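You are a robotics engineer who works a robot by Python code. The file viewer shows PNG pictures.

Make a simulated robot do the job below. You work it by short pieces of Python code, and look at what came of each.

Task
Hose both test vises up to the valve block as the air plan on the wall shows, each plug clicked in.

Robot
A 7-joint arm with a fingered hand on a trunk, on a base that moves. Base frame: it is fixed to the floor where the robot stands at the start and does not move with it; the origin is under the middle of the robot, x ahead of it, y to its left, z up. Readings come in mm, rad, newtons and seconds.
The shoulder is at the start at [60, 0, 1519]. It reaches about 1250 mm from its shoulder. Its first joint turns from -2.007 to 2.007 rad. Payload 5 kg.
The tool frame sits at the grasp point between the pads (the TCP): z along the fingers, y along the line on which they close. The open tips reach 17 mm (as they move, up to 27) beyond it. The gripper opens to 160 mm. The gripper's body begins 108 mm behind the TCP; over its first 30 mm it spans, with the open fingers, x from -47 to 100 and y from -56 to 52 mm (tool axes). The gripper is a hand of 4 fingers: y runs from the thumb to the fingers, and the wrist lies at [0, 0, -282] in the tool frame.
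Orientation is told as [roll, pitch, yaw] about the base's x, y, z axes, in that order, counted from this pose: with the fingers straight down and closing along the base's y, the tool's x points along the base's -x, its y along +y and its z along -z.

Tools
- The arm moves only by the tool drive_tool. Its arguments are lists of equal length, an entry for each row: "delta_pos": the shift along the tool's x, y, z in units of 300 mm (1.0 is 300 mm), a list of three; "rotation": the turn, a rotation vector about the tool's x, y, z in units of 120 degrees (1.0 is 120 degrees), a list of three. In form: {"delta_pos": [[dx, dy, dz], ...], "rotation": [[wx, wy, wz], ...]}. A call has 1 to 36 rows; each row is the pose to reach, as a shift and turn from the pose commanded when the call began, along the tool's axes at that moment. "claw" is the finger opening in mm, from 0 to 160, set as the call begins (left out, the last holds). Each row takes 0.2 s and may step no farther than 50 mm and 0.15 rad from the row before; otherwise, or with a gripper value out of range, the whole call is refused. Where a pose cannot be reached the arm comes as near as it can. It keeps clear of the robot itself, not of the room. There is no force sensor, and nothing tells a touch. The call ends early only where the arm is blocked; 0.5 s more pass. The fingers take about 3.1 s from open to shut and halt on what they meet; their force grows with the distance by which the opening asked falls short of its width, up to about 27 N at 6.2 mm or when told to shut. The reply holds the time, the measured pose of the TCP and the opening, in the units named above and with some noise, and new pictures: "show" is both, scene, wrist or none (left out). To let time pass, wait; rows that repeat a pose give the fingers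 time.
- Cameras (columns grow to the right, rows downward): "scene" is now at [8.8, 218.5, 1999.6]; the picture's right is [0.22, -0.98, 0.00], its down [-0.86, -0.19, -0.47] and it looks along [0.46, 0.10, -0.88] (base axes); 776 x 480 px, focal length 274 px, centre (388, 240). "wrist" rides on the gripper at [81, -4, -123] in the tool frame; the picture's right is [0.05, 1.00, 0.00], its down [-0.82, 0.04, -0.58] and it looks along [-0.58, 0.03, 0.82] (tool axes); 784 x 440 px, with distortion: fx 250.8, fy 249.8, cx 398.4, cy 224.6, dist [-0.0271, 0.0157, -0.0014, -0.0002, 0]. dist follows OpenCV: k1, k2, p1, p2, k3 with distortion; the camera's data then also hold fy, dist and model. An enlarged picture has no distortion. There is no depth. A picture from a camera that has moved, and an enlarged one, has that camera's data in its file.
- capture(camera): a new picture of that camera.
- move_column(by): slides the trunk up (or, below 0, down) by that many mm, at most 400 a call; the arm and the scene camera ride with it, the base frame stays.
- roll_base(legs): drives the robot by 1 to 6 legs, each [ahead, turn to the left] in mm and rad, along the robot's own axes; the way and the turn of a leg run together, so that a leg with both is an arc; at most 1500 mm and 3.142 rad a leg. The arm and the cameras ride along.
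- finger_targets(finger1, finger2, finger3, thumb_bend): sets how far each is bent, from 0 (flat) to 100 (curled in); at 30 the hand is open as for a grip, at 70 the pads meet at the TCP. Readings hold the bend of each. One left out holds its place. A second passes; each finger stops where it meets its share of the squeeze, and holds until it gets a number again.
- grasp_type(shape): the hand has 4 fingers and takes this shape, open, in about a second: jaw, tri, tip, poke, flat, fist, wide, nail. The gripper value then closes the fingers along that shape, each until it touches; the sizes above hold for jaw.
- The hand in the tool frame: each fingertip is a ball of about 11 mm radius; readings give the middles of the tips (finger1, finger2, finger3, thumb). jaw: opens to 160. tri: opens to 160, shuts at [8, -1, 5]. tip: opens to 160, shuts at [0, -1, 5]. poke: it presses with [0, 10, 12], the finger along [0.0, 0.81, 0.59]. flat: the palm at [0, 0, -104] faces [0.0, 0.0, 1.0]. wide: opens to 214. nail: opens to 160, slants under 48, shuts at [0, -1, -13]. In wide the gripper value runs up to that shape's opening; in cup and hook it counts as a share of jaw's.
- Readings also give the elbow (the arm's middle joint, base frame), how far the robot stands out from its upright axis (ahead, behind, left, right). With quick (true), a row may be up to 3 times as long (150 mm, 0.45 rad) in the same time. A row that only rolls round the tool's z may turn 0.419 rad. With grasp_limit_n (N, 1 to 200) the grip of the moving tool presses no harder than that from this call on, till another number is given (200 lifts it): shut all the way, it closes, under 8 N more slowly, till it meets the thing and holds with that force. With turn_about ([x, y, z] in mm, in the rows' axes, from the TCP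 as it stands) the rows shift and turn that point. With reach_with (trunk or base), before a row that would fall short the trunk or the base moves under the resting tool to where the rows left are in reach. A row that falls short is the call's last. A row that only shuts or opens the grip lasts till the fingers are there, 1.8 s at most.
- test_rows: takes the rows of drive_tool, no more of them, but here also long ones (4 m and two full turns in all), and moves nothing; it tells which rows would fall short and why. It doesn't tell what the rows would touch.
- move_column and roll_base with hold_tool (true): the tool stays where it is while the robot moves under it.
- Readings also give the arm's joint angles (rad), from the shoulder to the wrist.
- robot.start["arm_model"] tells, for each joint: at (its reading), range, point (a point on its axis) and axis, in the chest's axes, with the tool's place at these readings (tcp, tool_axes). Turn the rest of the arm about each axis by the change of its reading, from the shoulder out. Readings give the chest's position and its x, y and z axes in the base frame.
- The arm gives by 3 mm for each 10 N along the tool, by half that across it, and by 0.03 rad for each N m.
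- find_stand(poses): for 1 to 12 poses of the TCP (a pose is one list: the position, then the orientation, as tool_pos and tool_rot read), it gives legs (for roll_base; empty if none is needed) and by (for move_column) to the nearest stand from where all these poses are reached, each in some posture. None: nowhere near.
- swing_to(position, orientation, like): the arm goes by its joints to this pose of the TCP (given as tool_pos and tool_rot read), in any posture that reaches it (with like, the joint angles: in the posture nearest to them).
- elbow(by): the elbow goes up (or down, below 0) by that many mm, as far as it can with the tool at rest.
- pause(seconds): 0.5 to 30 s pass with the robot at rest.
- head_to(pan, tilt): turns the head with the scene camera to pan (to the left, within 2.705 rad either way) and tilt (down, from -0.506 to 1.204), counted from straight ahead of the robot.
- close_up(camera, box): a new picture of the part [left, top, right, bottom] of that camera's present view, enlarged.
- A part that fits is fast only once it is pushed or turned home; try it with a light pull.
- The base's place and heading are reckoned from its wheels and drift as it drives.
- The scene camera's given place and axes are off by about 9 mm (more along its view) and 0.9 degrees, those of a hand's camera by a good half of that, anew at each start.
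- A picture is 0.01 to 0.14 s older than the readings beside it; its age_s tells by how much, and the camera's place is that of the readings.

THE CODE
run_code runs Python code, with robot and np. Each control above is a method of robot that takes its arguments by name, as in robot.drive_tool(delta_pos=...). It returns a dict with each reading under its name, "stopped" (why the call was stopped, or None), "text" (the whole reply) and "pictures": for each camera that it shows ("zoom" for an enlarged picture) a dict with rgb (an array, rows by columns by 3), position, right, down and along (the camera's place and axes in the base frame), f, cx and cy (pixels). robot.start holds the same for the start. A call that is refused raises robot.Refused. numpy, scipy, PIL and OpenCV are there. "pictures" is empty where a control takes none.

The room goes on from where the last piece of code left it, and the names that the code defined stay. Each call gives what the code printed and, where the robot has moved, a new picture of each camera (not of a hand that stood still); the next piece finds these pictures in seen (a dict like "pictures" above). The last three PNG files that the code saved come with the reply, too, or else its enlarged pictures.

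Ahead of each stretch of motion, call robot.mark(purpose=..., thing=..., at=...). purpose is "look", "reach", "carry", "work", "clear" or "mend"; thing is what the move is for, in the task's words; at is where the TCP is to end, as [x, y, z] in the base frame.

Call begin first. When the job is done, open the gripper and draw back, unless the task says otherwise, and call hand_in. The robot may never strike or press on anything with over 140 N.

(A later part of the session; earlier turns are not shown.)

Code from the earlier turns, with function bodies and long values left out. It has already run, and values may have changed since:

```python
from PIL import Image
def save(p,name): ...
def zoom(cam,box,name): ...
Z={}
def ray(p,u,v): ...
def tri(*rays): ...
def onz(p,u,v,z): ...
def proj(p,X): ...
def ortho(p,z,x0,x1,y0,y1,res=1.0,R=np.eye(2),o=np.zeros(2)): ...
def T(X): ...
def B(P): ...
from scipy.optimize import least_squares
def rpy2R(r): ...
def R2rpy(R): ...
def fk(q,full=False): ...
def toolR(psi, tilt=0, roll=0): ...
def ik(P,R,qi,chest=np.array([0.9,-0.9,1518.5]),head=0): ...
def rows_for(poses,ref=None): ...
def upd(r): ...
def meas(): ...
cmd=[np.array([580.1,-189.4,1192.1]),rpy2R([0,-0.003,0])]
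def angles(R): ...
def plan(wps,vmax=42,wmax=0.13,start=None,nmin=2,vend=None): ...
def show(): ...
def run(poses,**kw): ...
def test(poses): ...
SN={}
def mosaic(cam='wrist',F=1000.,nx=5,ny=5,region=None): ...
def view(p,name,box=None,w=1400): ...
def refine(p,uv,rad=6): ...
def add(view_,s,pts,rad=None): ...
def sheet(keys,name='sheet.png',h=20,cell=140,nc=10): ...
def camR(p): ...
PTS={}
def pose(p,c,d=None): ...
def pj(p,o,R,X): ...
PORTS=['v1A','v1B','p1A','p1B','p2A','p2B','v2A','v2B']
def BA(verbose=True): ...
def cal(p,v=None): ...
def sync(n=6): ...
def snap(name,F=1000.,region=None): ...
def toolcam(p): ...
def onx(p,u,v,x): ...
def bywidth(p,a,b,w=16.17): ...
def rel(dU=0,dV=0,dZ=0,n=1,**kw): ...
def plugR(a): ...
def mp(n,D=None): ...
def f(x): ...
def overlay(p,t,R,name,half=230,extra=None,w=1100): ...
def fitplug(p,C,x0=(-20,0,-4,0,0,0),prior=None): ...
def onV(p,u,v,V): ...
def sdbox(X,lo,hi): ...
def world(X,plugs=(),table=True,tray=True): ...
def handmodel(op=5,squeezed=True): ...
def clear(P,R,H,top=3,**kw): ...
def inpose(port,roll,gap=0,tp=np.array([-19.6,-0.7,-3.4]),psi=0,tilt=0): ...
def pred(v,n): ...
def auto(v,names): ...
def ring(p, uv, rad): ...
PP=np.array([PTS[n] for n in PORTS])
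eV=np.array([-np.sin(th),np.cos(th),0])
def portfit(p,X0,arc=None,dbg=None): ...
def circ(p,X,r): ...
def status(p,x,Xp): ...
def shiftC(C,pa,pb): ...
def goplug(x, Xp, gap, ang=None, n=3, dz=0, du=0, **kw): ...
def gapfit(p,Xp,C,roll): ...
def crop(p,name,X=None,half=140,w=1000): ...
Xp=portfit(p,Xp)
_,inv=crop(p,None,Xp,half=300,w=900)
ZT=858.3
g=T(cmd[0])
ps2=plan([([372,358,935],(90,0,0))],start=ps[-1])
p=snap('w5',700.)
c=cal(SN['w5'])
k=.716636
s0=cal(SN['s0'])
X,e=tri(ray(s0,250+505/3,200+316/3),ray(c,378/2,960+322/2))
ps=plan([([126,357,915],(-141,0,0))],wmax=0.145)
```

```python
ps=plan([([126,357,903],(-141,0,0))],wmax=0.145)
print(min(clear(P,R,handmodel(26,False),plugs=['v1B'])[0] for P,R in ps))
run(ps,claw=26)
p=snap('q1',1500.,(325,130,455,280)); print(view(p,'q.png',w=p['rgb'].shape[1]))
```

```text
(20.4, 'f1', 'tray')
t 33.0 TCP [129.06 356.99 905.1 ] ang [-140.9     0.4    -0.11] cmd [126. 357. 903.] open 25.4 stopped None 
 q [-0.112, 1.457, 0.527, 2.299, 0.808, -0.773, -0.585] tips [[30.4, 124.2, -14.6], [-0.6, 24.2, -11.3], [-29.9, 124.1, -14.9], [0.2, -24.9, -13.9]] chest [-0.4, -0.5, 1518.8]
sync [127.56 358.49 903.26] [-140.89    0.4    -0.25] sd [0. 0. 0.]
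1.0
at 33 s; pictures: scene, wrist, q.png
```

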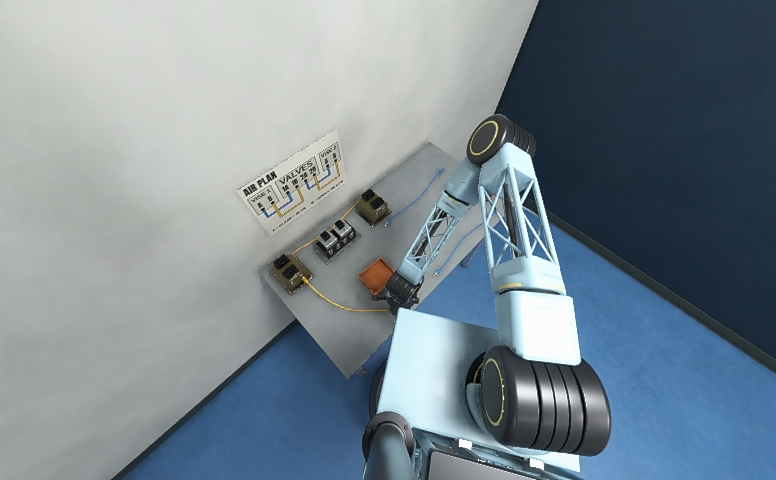

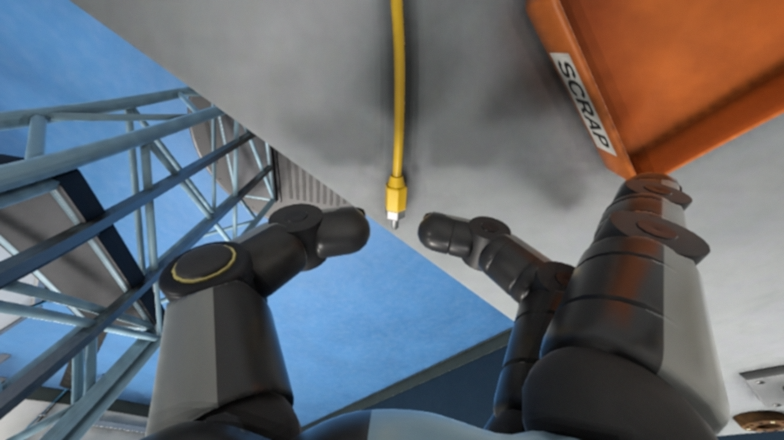

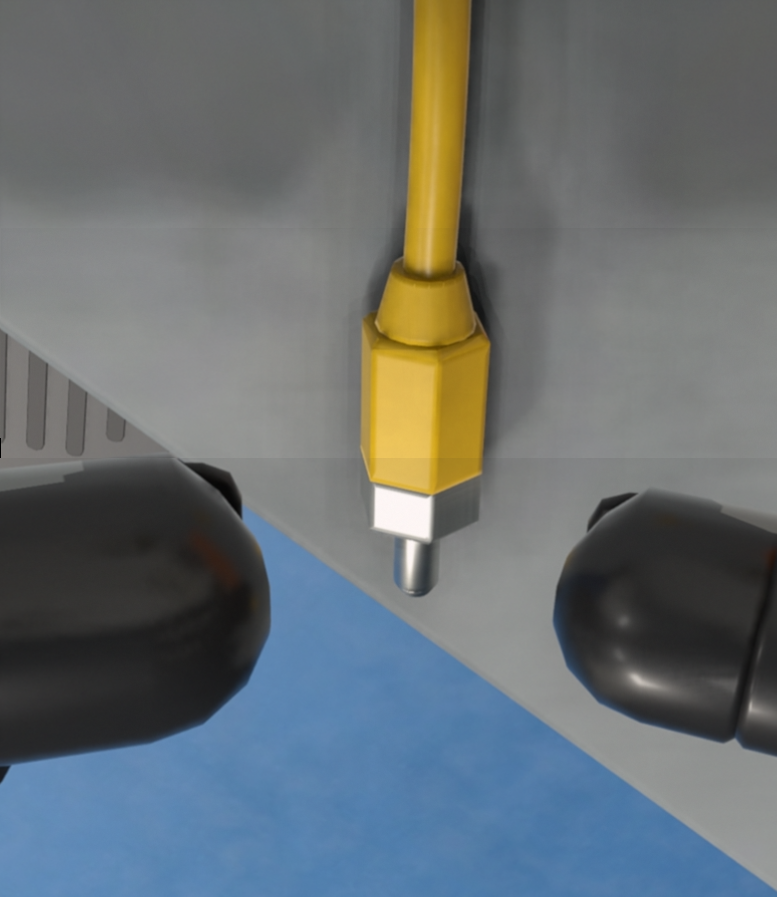

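```python
C=dict(rL=(362,320),rR=(490,342),rTL=(372,345),rTR=(440,363),nL=(361,451),nTL=(369,482),nTR=(432,494),nR=(482,474),fTL=(369,527),fTR=(430,540),fR=(480,518),tip=(416,574))
x=fitplug(p,{k:np.array(v,float) for k,v in C.items()},x0=(-20,0,38,0,0,0)); overlay(p,x[:3],plugR(x[3:]),'ov.png',half=200,w=800)
def tableplug(p,C,x0,back=20.5):
    """plug pose with its axis about 7.3 mm over the table"""
    tc=toolcam(p)
    def f(x):
        R=plugR(x[3:]); o=p['P']+p['R']@(x[:3]+R@[12,0,0]); a=p['R']@R[:,0]
        return np.r_[np.concatenate([proj(tc,x[:3]+R@mp(k))[0]-v for k,v in C.items()])/1.5,(o[2]-(ZT+7.3))/1.0,a[2]/0.03]
    x=least_squares(f,x0).x; R=p['R']@plugR(x[3:]); o=p['P']+p['R']@x[:3]; a=T(-R[:,0]); G=T(o+R[:,0]*back)
    psi=np.degrees(np.arctan2(-a[0],a[1])); print('grasp',G,'psi',psi.round(1),'roll',x[5].round(1),'pitch',np.degrees(a[2]).round(1)); return G,psi,x
G,psi,x=tableplug(p,{k:np.array(v,float) for k,v in C.items()},x)
print(clear(B([G[0],G[1],ZT]),toolR(psi),handmodel(26,False),top=6))
```

```text
plug [-22.78   1.63  39.14  -0.74   0.33 -18.62] sd [0.67 0.1  1.01 0.28 0.69 0.77] rms 1.7139605562164684
grasp [129.81 357.61 864.8 ] psi -140.1 roll -18.6 pitch 0.4
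[(-2.7, 'f1', 'tray'), (1.0, 'f2', 'table'), (1.2, 'thumb', 'table'), (3.3, 'f1', 'table'), (3.3, 'f3', 'table'), (45.0, 'f3', 'tray')]
at 33 s; pictures: ov.png
```

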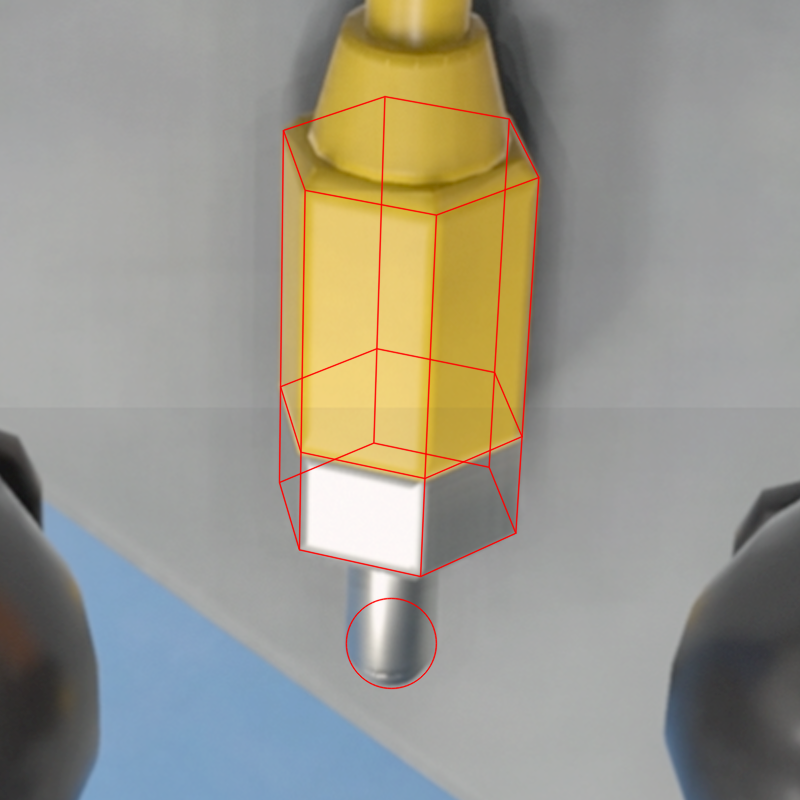

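```python
run(plan([([G[0],G[1],876],(-143,0,0)),([G[0],G[1],855.8],(-143,0,0))],vmax=12),claw=23)
rel(claw=0,grasp_limit_n=6)
p=snap('q2',1500.,(325,170,455,310)); print(view(p,'q.png',w=p['rgb'].shape[1]))
```

```text
t 34.7 TCP [129.86 357.6  858.2 ] ang [-142.85   -0.11    0.17] cmd [129.81 357.61 855.8 ] open 23.7 stopped None 
 q [-0.094, 1.564, 0.499, 2.215, 0.738, -0.787, -0.564] tips [[30.2, 122.4, -12.7], [-0.2, 22.4, -11.6], [-29.9, 124.1, -14.9], [-0.2, -24.0, -14.4]] chest [-0.2, -0.8, 1523.9]
t 35.5 TCP [129.97 357.43 858.4 ] ang [-142.85   -0.11    0.17] cmd [129.81 357.61 855.8 ] open 12.5 stopped None 
 q [-0.094, 1.562, 0.499, 2.215, 0.738, -0.787, -0.564] tips [[30.5, 120.8, -11.2], [-0.5, 16.0, -12.2], [-29.9, 124.1, -14.9], [-0.1, -18.9, -14.7]] chest [-0.2, -1.1, 1523.9]
sync [130.13 356.92 856.87] [-142.79   -0.11    0.29] sd [0. 0. 0.]
1.0
at 35 s; pictures: scene, wrist, q.png
```

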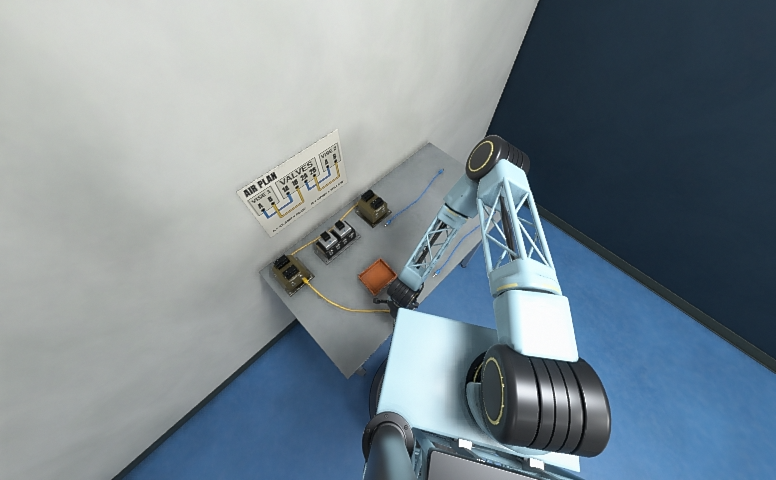

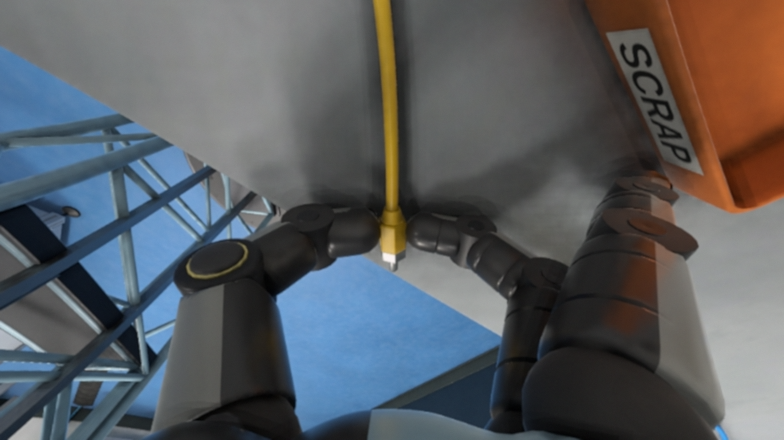

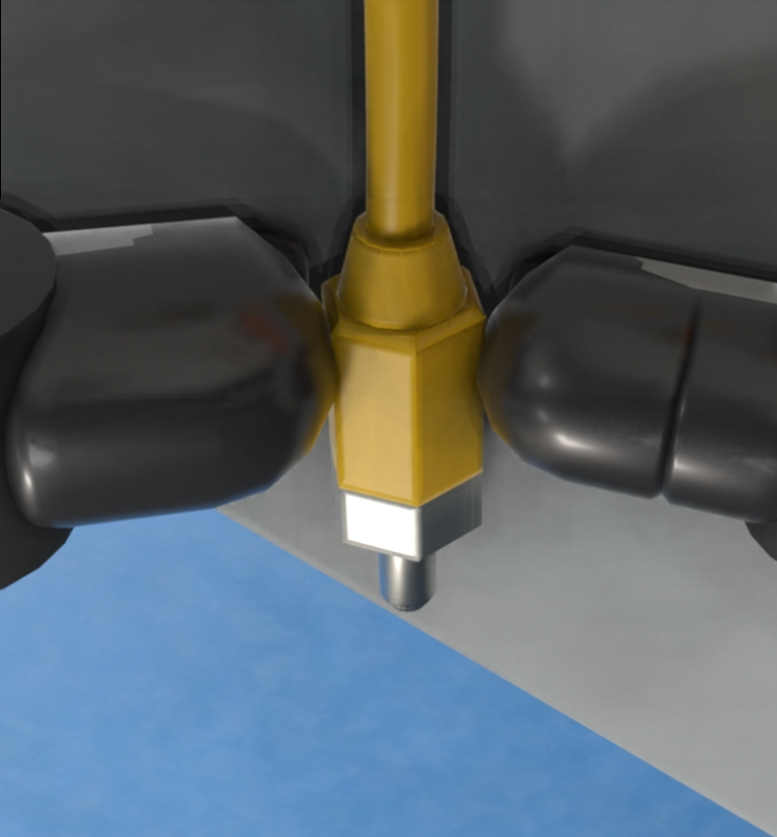

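```python
robot.mark(purpose='carry',thing='yellow hose plug to valve port 1B',at=[float(v) for v in B([133,721,900])])
P,R=cmd[0].copy(),cmd[1].copy()
run([(P+[0,0,z],R) for z in (0,3,10,18,26,36,46)],claw=0,grasp_limit_n=20)
p=snap('q3',1500.,(325,170,455,310)); print(view(p,'q.png',w=p['rgb'].shape[1]))
```

```text
t 37.3 TCP [128.44 357.42 903.  ] ang [-142.85   -0.23    0.17] cmd [130.13 356.92 902.87] open 9.5 stopped None 
 q [-0.094, 1.475, 0.527, 2.295, 0.78, -0.785, -0.552] tips [[30.0, 95.7, 4.2], [0.7, 12.9, -13.1], [-30.5, 95.1, 5.0], [-0.5, -18.2, -14.5]] chest [-0.2, -1.0, 1523.8]
sync [128.26 358.06 901.91] [-142.76   -0.01    0.18] sd [0. 0. 0.]
1.0
at 37 s; pictures: scene, wrist, q.png
```

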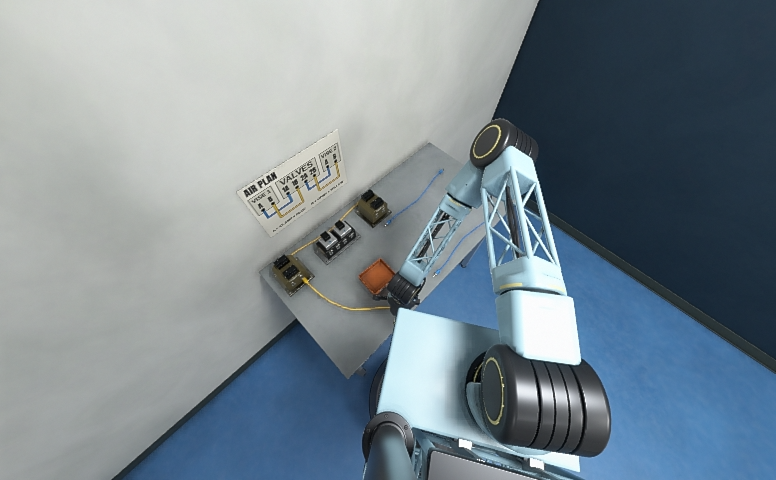

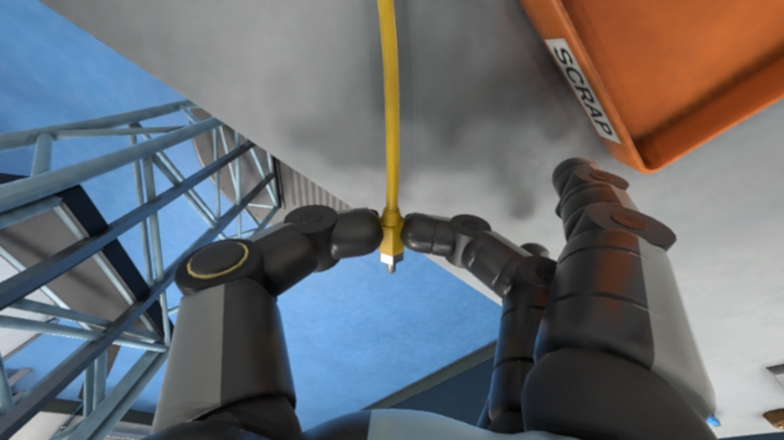

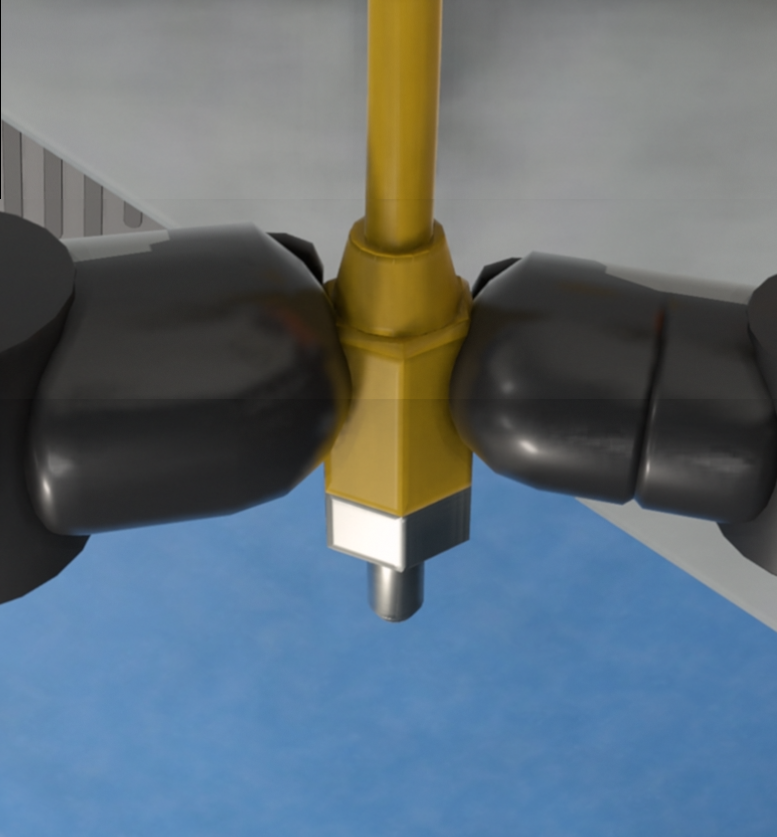

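```python
upd(robot.finger_targets(finger1=0,finger3=0))
Pg,Rg=inpose('p1B',12,gap=30,tp=np.array([-20,-0.7,-9])); g=T(Pg); print(g)
ps=plan([([165,420,945],(-110,0,0)),([185,560,948],(-48,0,4)),([145,655,918],(-6,0,11)),(g,(0,0,12))],vmax=36,wmax=0.125)
test(ps); print(min(clear(P,R,handmodel(10,False),plugs=['v1B'])[0] for P,R in ps))
run(ps)
p=snap('q4',1500.,(325,170,455,310)); print(view(p,'q.png',w=p['rgb'].shape[1]))
```

```text
[130.81 690.6  895.34]
23 every row is in reach
fingertips at the last pose, as now bent (base frame): [[365.0, 550.0, 936.0], [471.0, 519.0, 914.0], [398.0, 600.0, 934.0], [497.0, 502.0, 909.0]]
(23.0, 'f1', 'tray')
t 43.4 TCP [133.18 691.16 898.  ] ang [-0.35 -0.   12.38] cmd [130.81 690.6  895.34] open 128.7 stopped None 
 q [-0.714, 1.337, 0.112, 1.51, 0.281, 0.363, -2.1] tips [[30.0, 123.0, -12.9], [0.7, 12.9, -13.1], [-29.6, 121.8, -12.5], [-0.5, -18.2, -14.5]] chest [-0.2, 0.0, 1524.4]
sync [133.7  690.42 896.46] [-0.31  0.15 12.24] sd [0. 0. 0.]
1.0
at 43 s; pictures: scene, wrist, q.png
```

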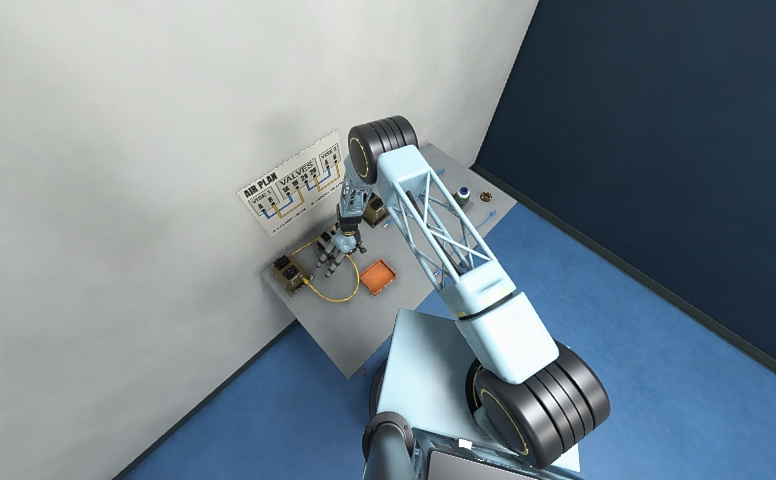

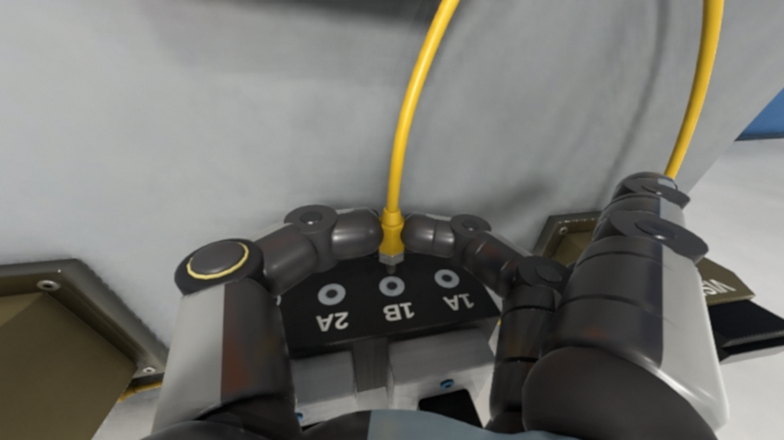

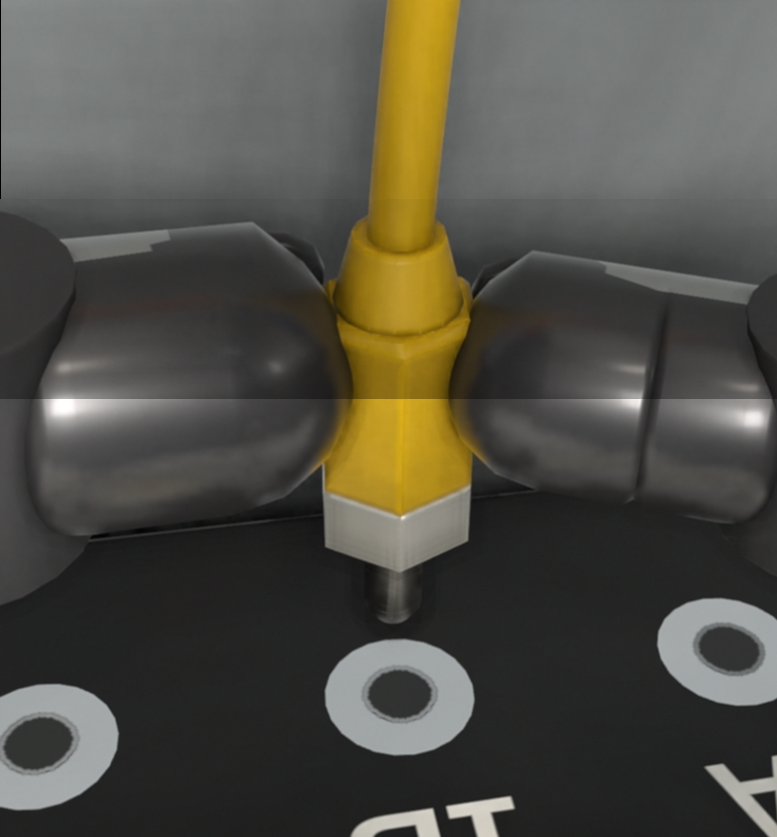

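```python
def A(C): return {k:np.array(v,float) for k,v in C.items()}
Xp=portfit(p,PTS['p1B'])
C=dict(nTL=(325,490),nTR=(401,515),nR=(471,487),fTL=(325,546),fTR=(399,573),fR=(469,541),rTR=(404,360),rL=(326,283),rBR=(470,282),tip=(393,596))
x=fitplug(p,A(C),x0=(-20,0,-8,0,0,-30)); status(p,x,Xp); raw,inv=overlay(p,x[:3],plugR(x[3:]),'ov.png',half=230,extra=[circ(p,Xp,8.5),circ(p,Xp,3.7)]); Image.fromarray(raw).save('raw.png')
```

```text
port [134.45 740.82 904.41] inliers 90 rms 0.03
plug [-19.95  -0.29 -11.5   -1.05   1.22 -25.95] sd [0.38 0.06 0.4  0.19 0.38 0.43] rms 1.2581335909898332
tip-port [  1.96 -16.78   3.65] nut-port [  2.07 -30.5    3.27] yaw 0.46 pitch up 1.56
at 43 s; pictures: ov.png, raw.png
```

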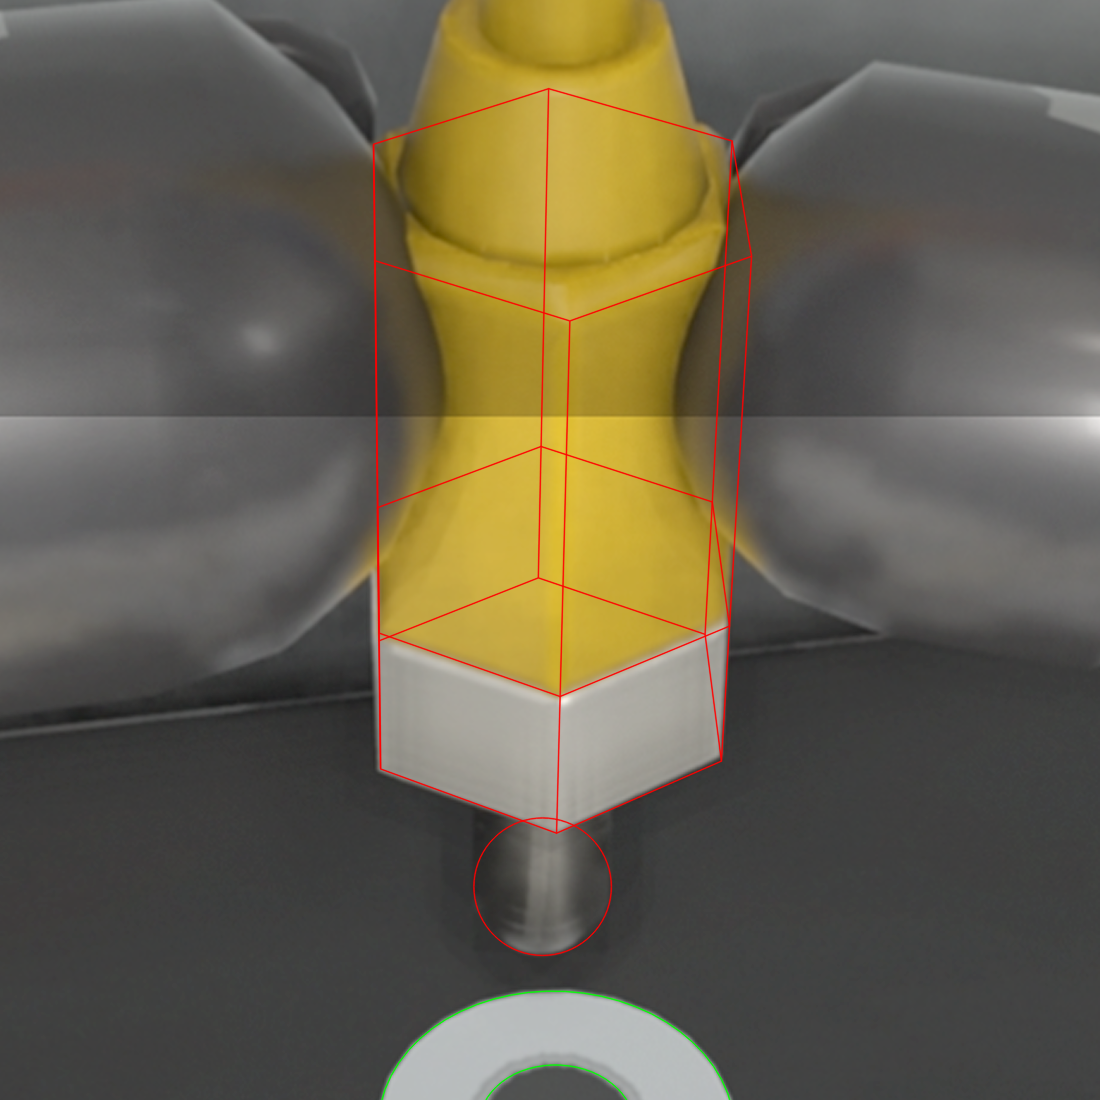

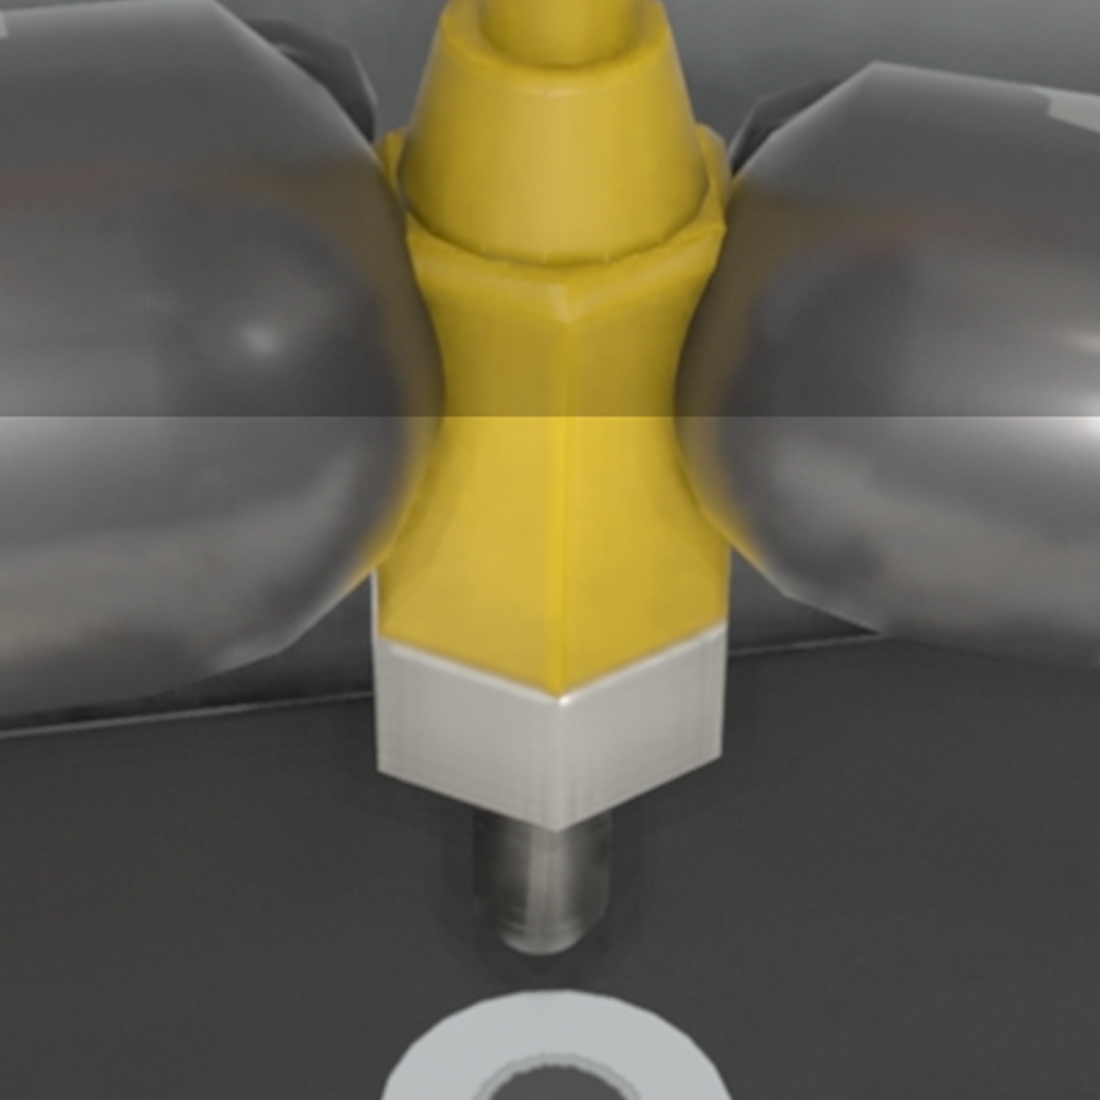

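```python
goplug(x,Xp,15.7,(-0.6,-0.7,12.2))
p=snap('q5',1500.,(325,170,455,310)); Xp=portfit(p,Xp); status(p,x,Xp); overlay(p,x[:3],plugR(x[3:]),'ov.png',half=260,extra=[circ(p,Xp,8.5),circ(p,Xp,3.7)]);
```

```text
move [-2.13 14.65 -3.13] [(11.4, 'f3', 'valve114'), (18.1, 'f3', 'vb')]
t 44.4 TCP [131.63 703.99 894.1 ] ang [-0.41 -0.63 12.32] cmd [131.57 705.07 893.33] open 128.7 stopped None 
 q [-0.737, 1.356, 0.098, 1.452, 0.278, 0.41, -2.073] tips [[30.0, 123.0, -12.9], [0.7, 12.9, -13.1], [-29.6, 121.8, -12.5], [-0.5, -18.2, -14.5]] chest [-0.2, 0.5, 1524.4]
sync [128.86 705.34 892.33] [-0.39 -0.49 12.39] sd [0. 0. 0.]
port [132.27 740.66 903.28] inliers 80 rms 0.03
tip-port [-0.62 -1.58  0.27] nut-port [ -0.53 -15.3    0.05] yaw 0.38 pitch up 0.92
at 45 s; pictures: scene, wrist, ov.png
```

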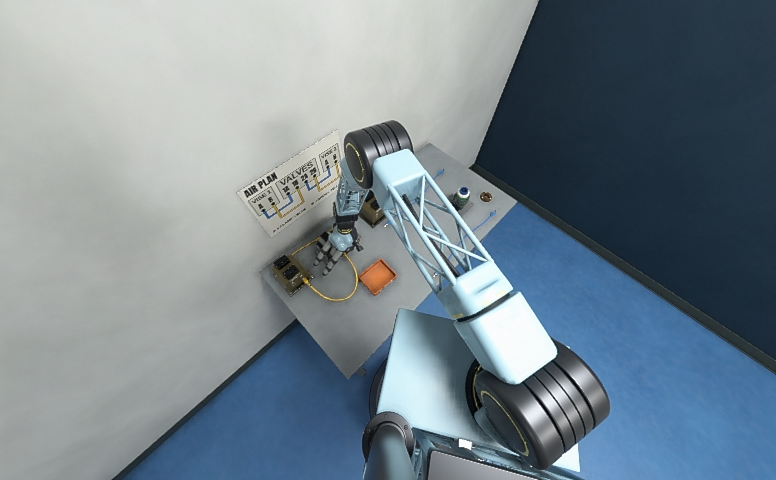

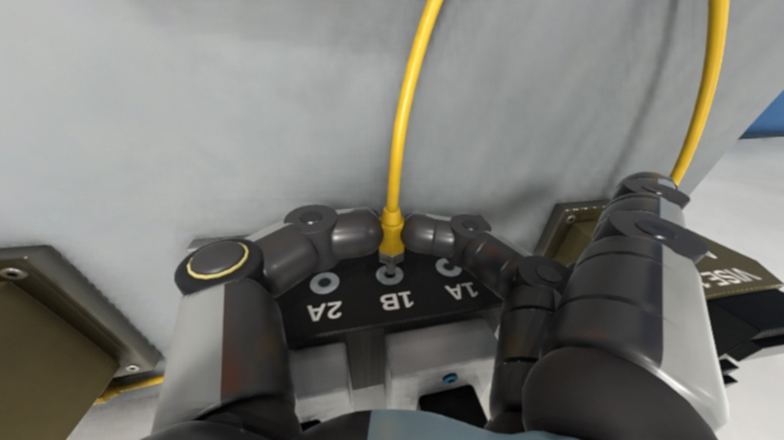

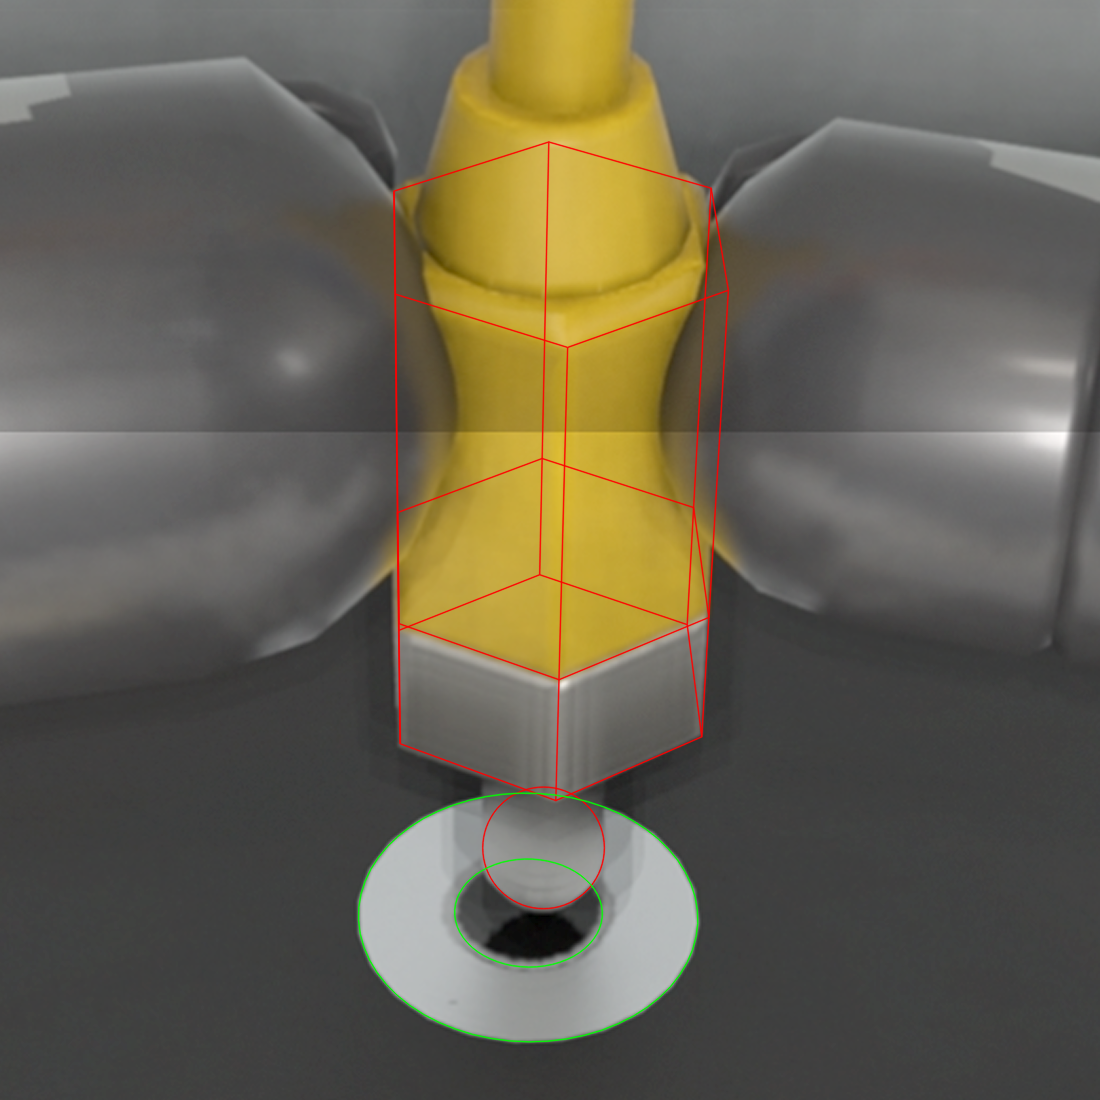

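```python
robot.mark(purpose='work',thing='push yellow plug into valve port 1B',at=[float(v) for v in cmd[0]+eV*15])
P,R=cmd[0].copy(),cmd[1].copy()
run([(P+B(d),R) for d in ([0.6,2,-0.2],[0.6,5.5,-0.2],[0.6,9,-0.2])])
p=snap('q6',1500.,(325,170,455,310)); Xp=portfit(p,Xp); status(p,x,Xp); overlay(p,x[:3],plugR(x[3:]),'ov.png',half=200,w=800,extra=[circ(p,Xp,8.5),circ(p,Xp,3.7)]);
```

```text
t 45.6 TCP [132.45 712.29 894.2 ] ang [-0.41 -0.63 12.32] cmd [129.46 714.34 892.13] open 128.7 stopped None 
 q [-0.738, 1.363, 0.096, 1.429, 0.276, 0.426, -2.068] tips [[30.0, 123.0, -12.9], [0.7, 12.9, -13.1], [-29.6, 121.8, -12.5], [-0.5, -18.2, -14.5]] chest [-0.5, 0.1, 1524.4]
sync [131.64 712.23 890.78] [-0.43 -0.57 12.31] sd [0. 0. 0.]
port [134.08 741.23 901.69] inliers 66 rms 0.032
tip-port [0.36 4.75 0.27] nut-port [ 0.45 -8.96  0.07] yaw 0.34 pitch up 0.84
at 46 s; pictures: scene, wrist, ov.png
```

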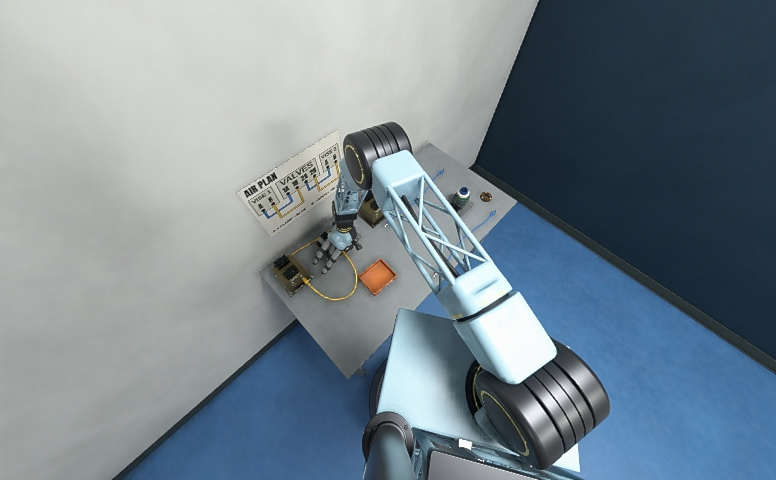

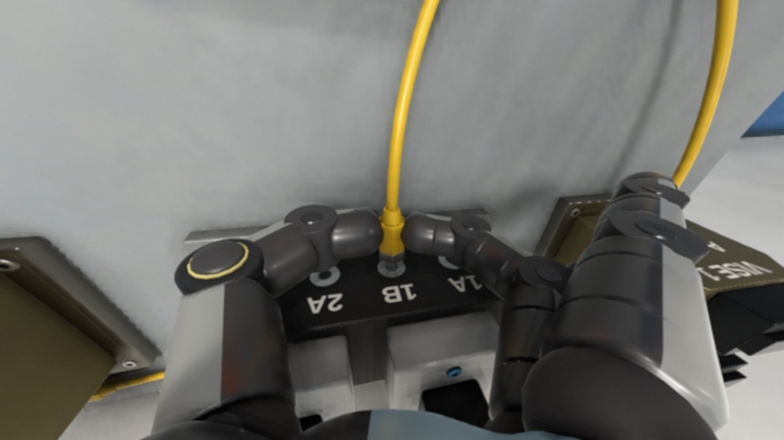

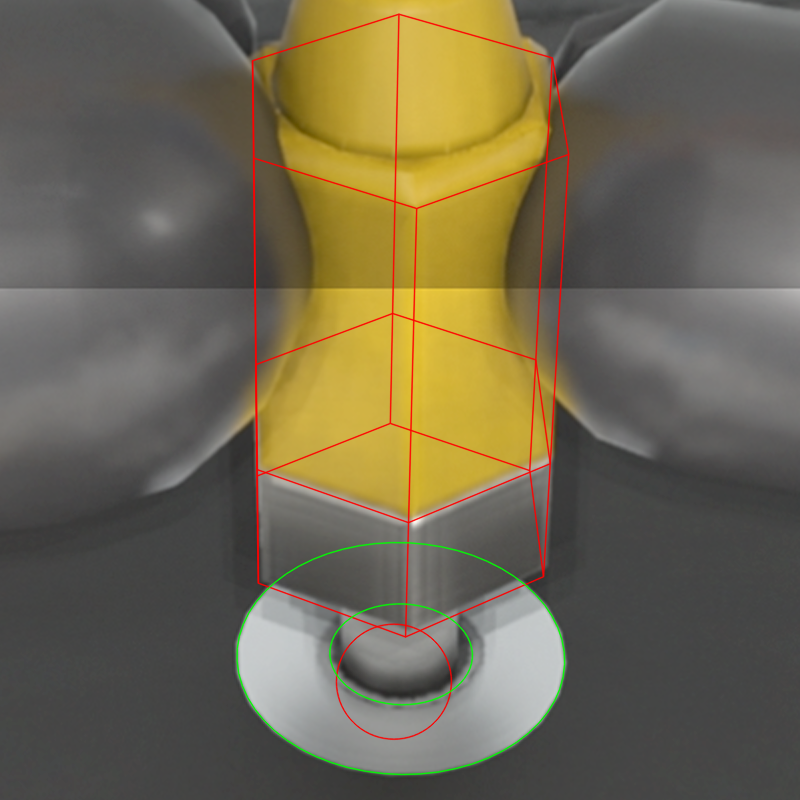

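```python
rel(0,12.5,0,n=5)
p=snap('q7',1500.,(325,170,455,310)); Xp=portfit(p,Xp); status(p,x,Xp); a,inv=crop(p,'c.png',Xp,half=110,w=700)
```

```text
t 47.0 TCP [132.35 719.79 894.3 ] ang [-0.47 -0.52 12.43] cmd [131.64 724.73 890.78] open 128.6 stopped None 
 q [-0.745, 1.372, 0.093, 1.4, 0.272, 0.447, -2.058] tips [[30.0, 123.0, -12.9], [0.7, 12.9, -13.1], [-29.6, 121.8, -12.5], [-0.5, -18.2, -14.5]] chest [-0.9, -0.7, 1525.9]
sync [131.82 721.62 892.26] [-0.32 -0.55 12.39] sd [0. 0. 0.]
port [134.72 741.68 903.82] inliers 60 rms 0.034
tip-port [-0.15 13.7  -0.38] nut-port [-0.04 -0.02 -0.58] yaw 0.44 pitch up 0.87
at 47 s; pictures: scene, wrist, c.png
```

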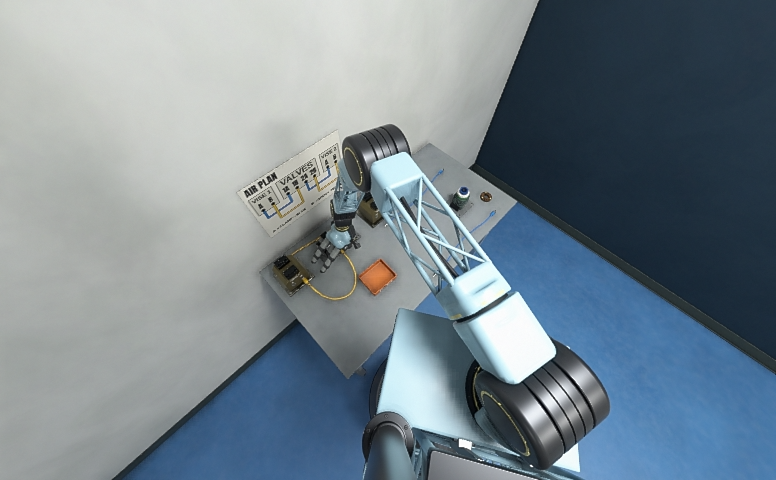

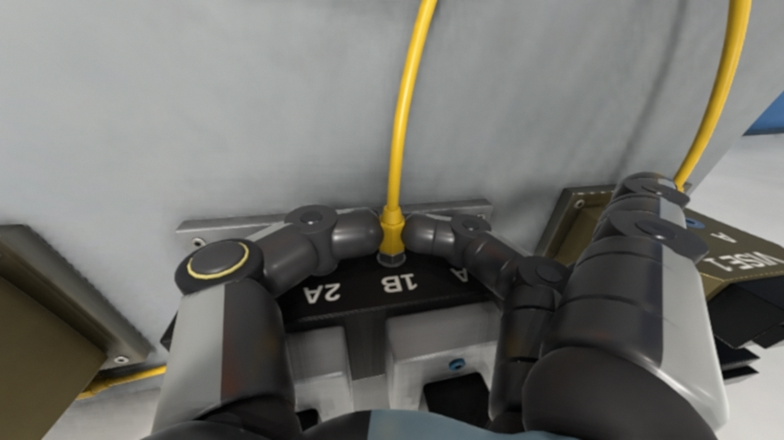

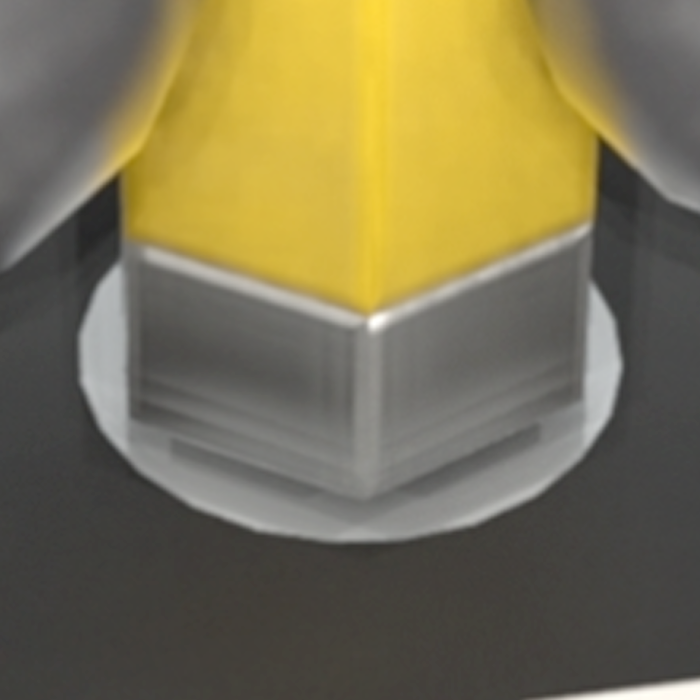

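```python
gapfit(p,Xp,{k:inv(v) for k,v in dict(nTL=(126,238),nTR=(371,316),nR=(594,222),fTL=(127,417),fTR=(366,503),fR=(585,400)).items()},-14)
rel(0,1.8,0,n=1)
p=snap('q8',1500.,(325,170,455,310)); Xp=portfit(p,Xp); status(p,x,Xp); b,inv=crop(p,None,Xp,half=110,w=700)
Image.fromarray(np.hstack([a,b])).save('cmp.png')
```

```text
gap,roll,yaw,pitch [ 1.16 37.79  0.94  0.62] rms 0.47
t 47.3 TCP [132.28 720.09 894.1 ] ang [-0.47 -0.52 12.43] cmd [131.82 723.42 892.26] open 128.5 stopped None 
 q [-0.745, 1.374, 0.093, 1.398, 0.271, 0.447, -2.056] tips [[30.0, 123.0, -12.9], [0.7, 12.9, -13.1], [-29.6, 121.8, -12.5], [-0.5, -18.2, -14.5]] chest [-1.0, -0.8, 1525.9]
sync [131.73 721.92 892.06] [-0.34 -0.55 12.41] sd [0. 0. 0.]
port [134.59 741.89 903.32] inliers 60 rms 0.033
tip-port [-0.09 13.78 -0.08] nut-port [ 0.01  0.07 -0.29] yaw 0.43 pitch up 0.86
at 47 s; pictures: scene, wrist, cmp.png
```

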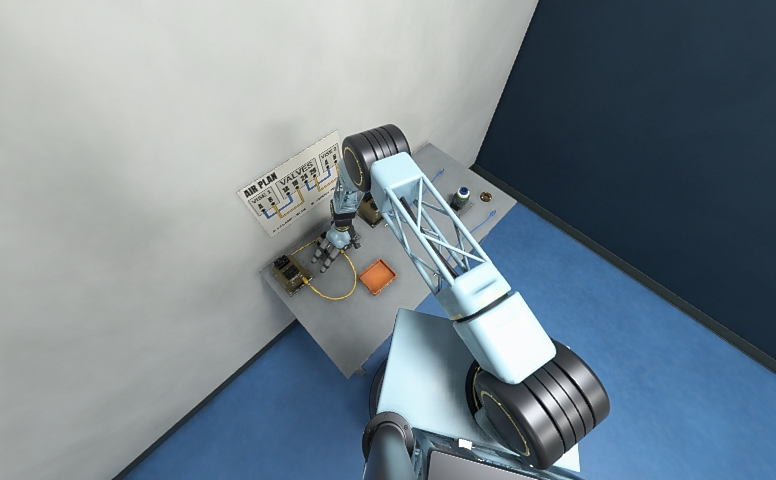

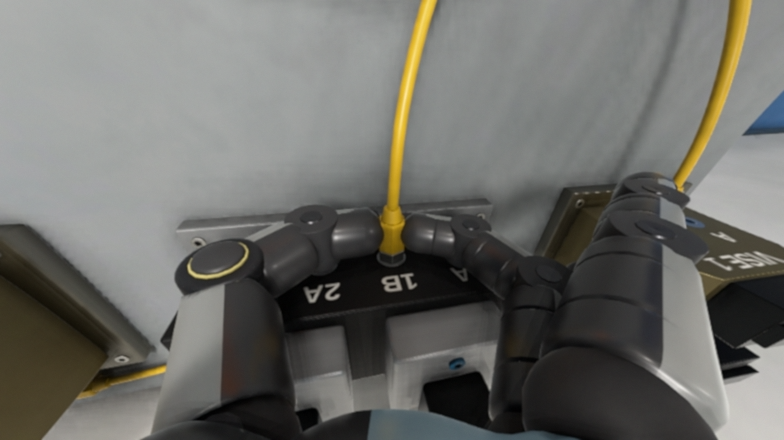

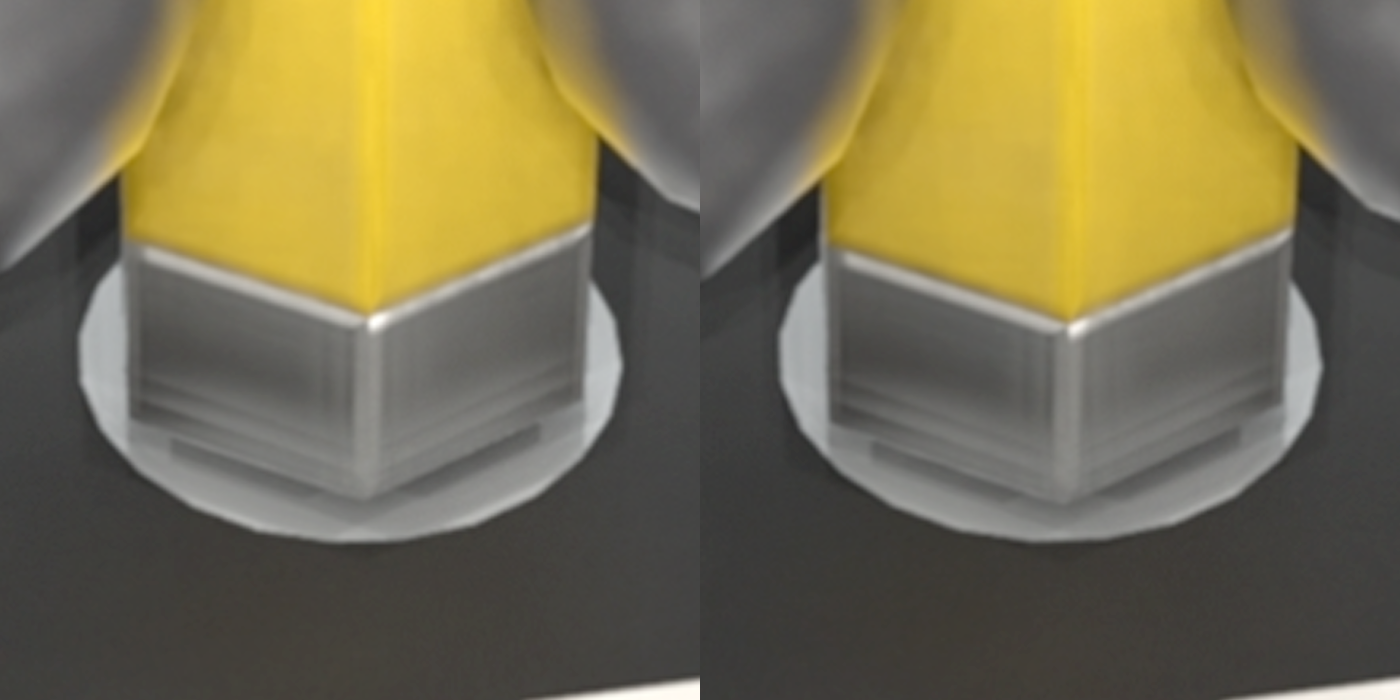

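```python
def run(poses,**kw):
    r=None
    while poses:
        ch,poses=poses[:36],poses[36:]
        r=upd(robot.drive_tool(**rows_for(ch,cmd),**kw))
        cmd[0],cmd[1]=ch[-1]
        if r['stopped'] or np.linalg.norm(meas()[0]-cmd[0])>14:
            print('!!',r['text']); break
    show(); return r
rel(0,-11.5,0,n=3)
p=snap('q9',1500.,(325,170,455,310)); Xp=portfit(p,Xp); status(p,x,Xp); a=b; b,inv=crop(p,None,Xp,half=110,w=700)
Image.fromarray(np.hstack([a,b])).save('cmp.png')
```

```text
t 48.3 TCP [131.82 720.63 894.2 ] ang [-0.41 -0.4  12.2 ] cmd [131.73 710.42 892.06] open 128.5 stopped None 
 q [-0.742, 1.367, 0.096, 1.41, 0.267, 0.436, -2.058] tips [[30.0, 123.0, -12.9], [-0.1, 13.9, -13.1], [-29.6, 121.8, -12.5], [-0.5, -18.2, -14.5]] chest [-0.6, 0.5, 1524.7]
sync [131.65 721.31 893.04] [-0.31 -0.31 12.3 ] sd [0. 0. 0.]
port [134.41 741.86 903.98] inliers 59 rms 0.035
tip-port [-0.04 13.15  0.39] nut-port [ 0.07 -0.56  0.13] yaw 0.46 pitch up 1.1
at 48 s; pictures: scene, wrist, cmp.png
```

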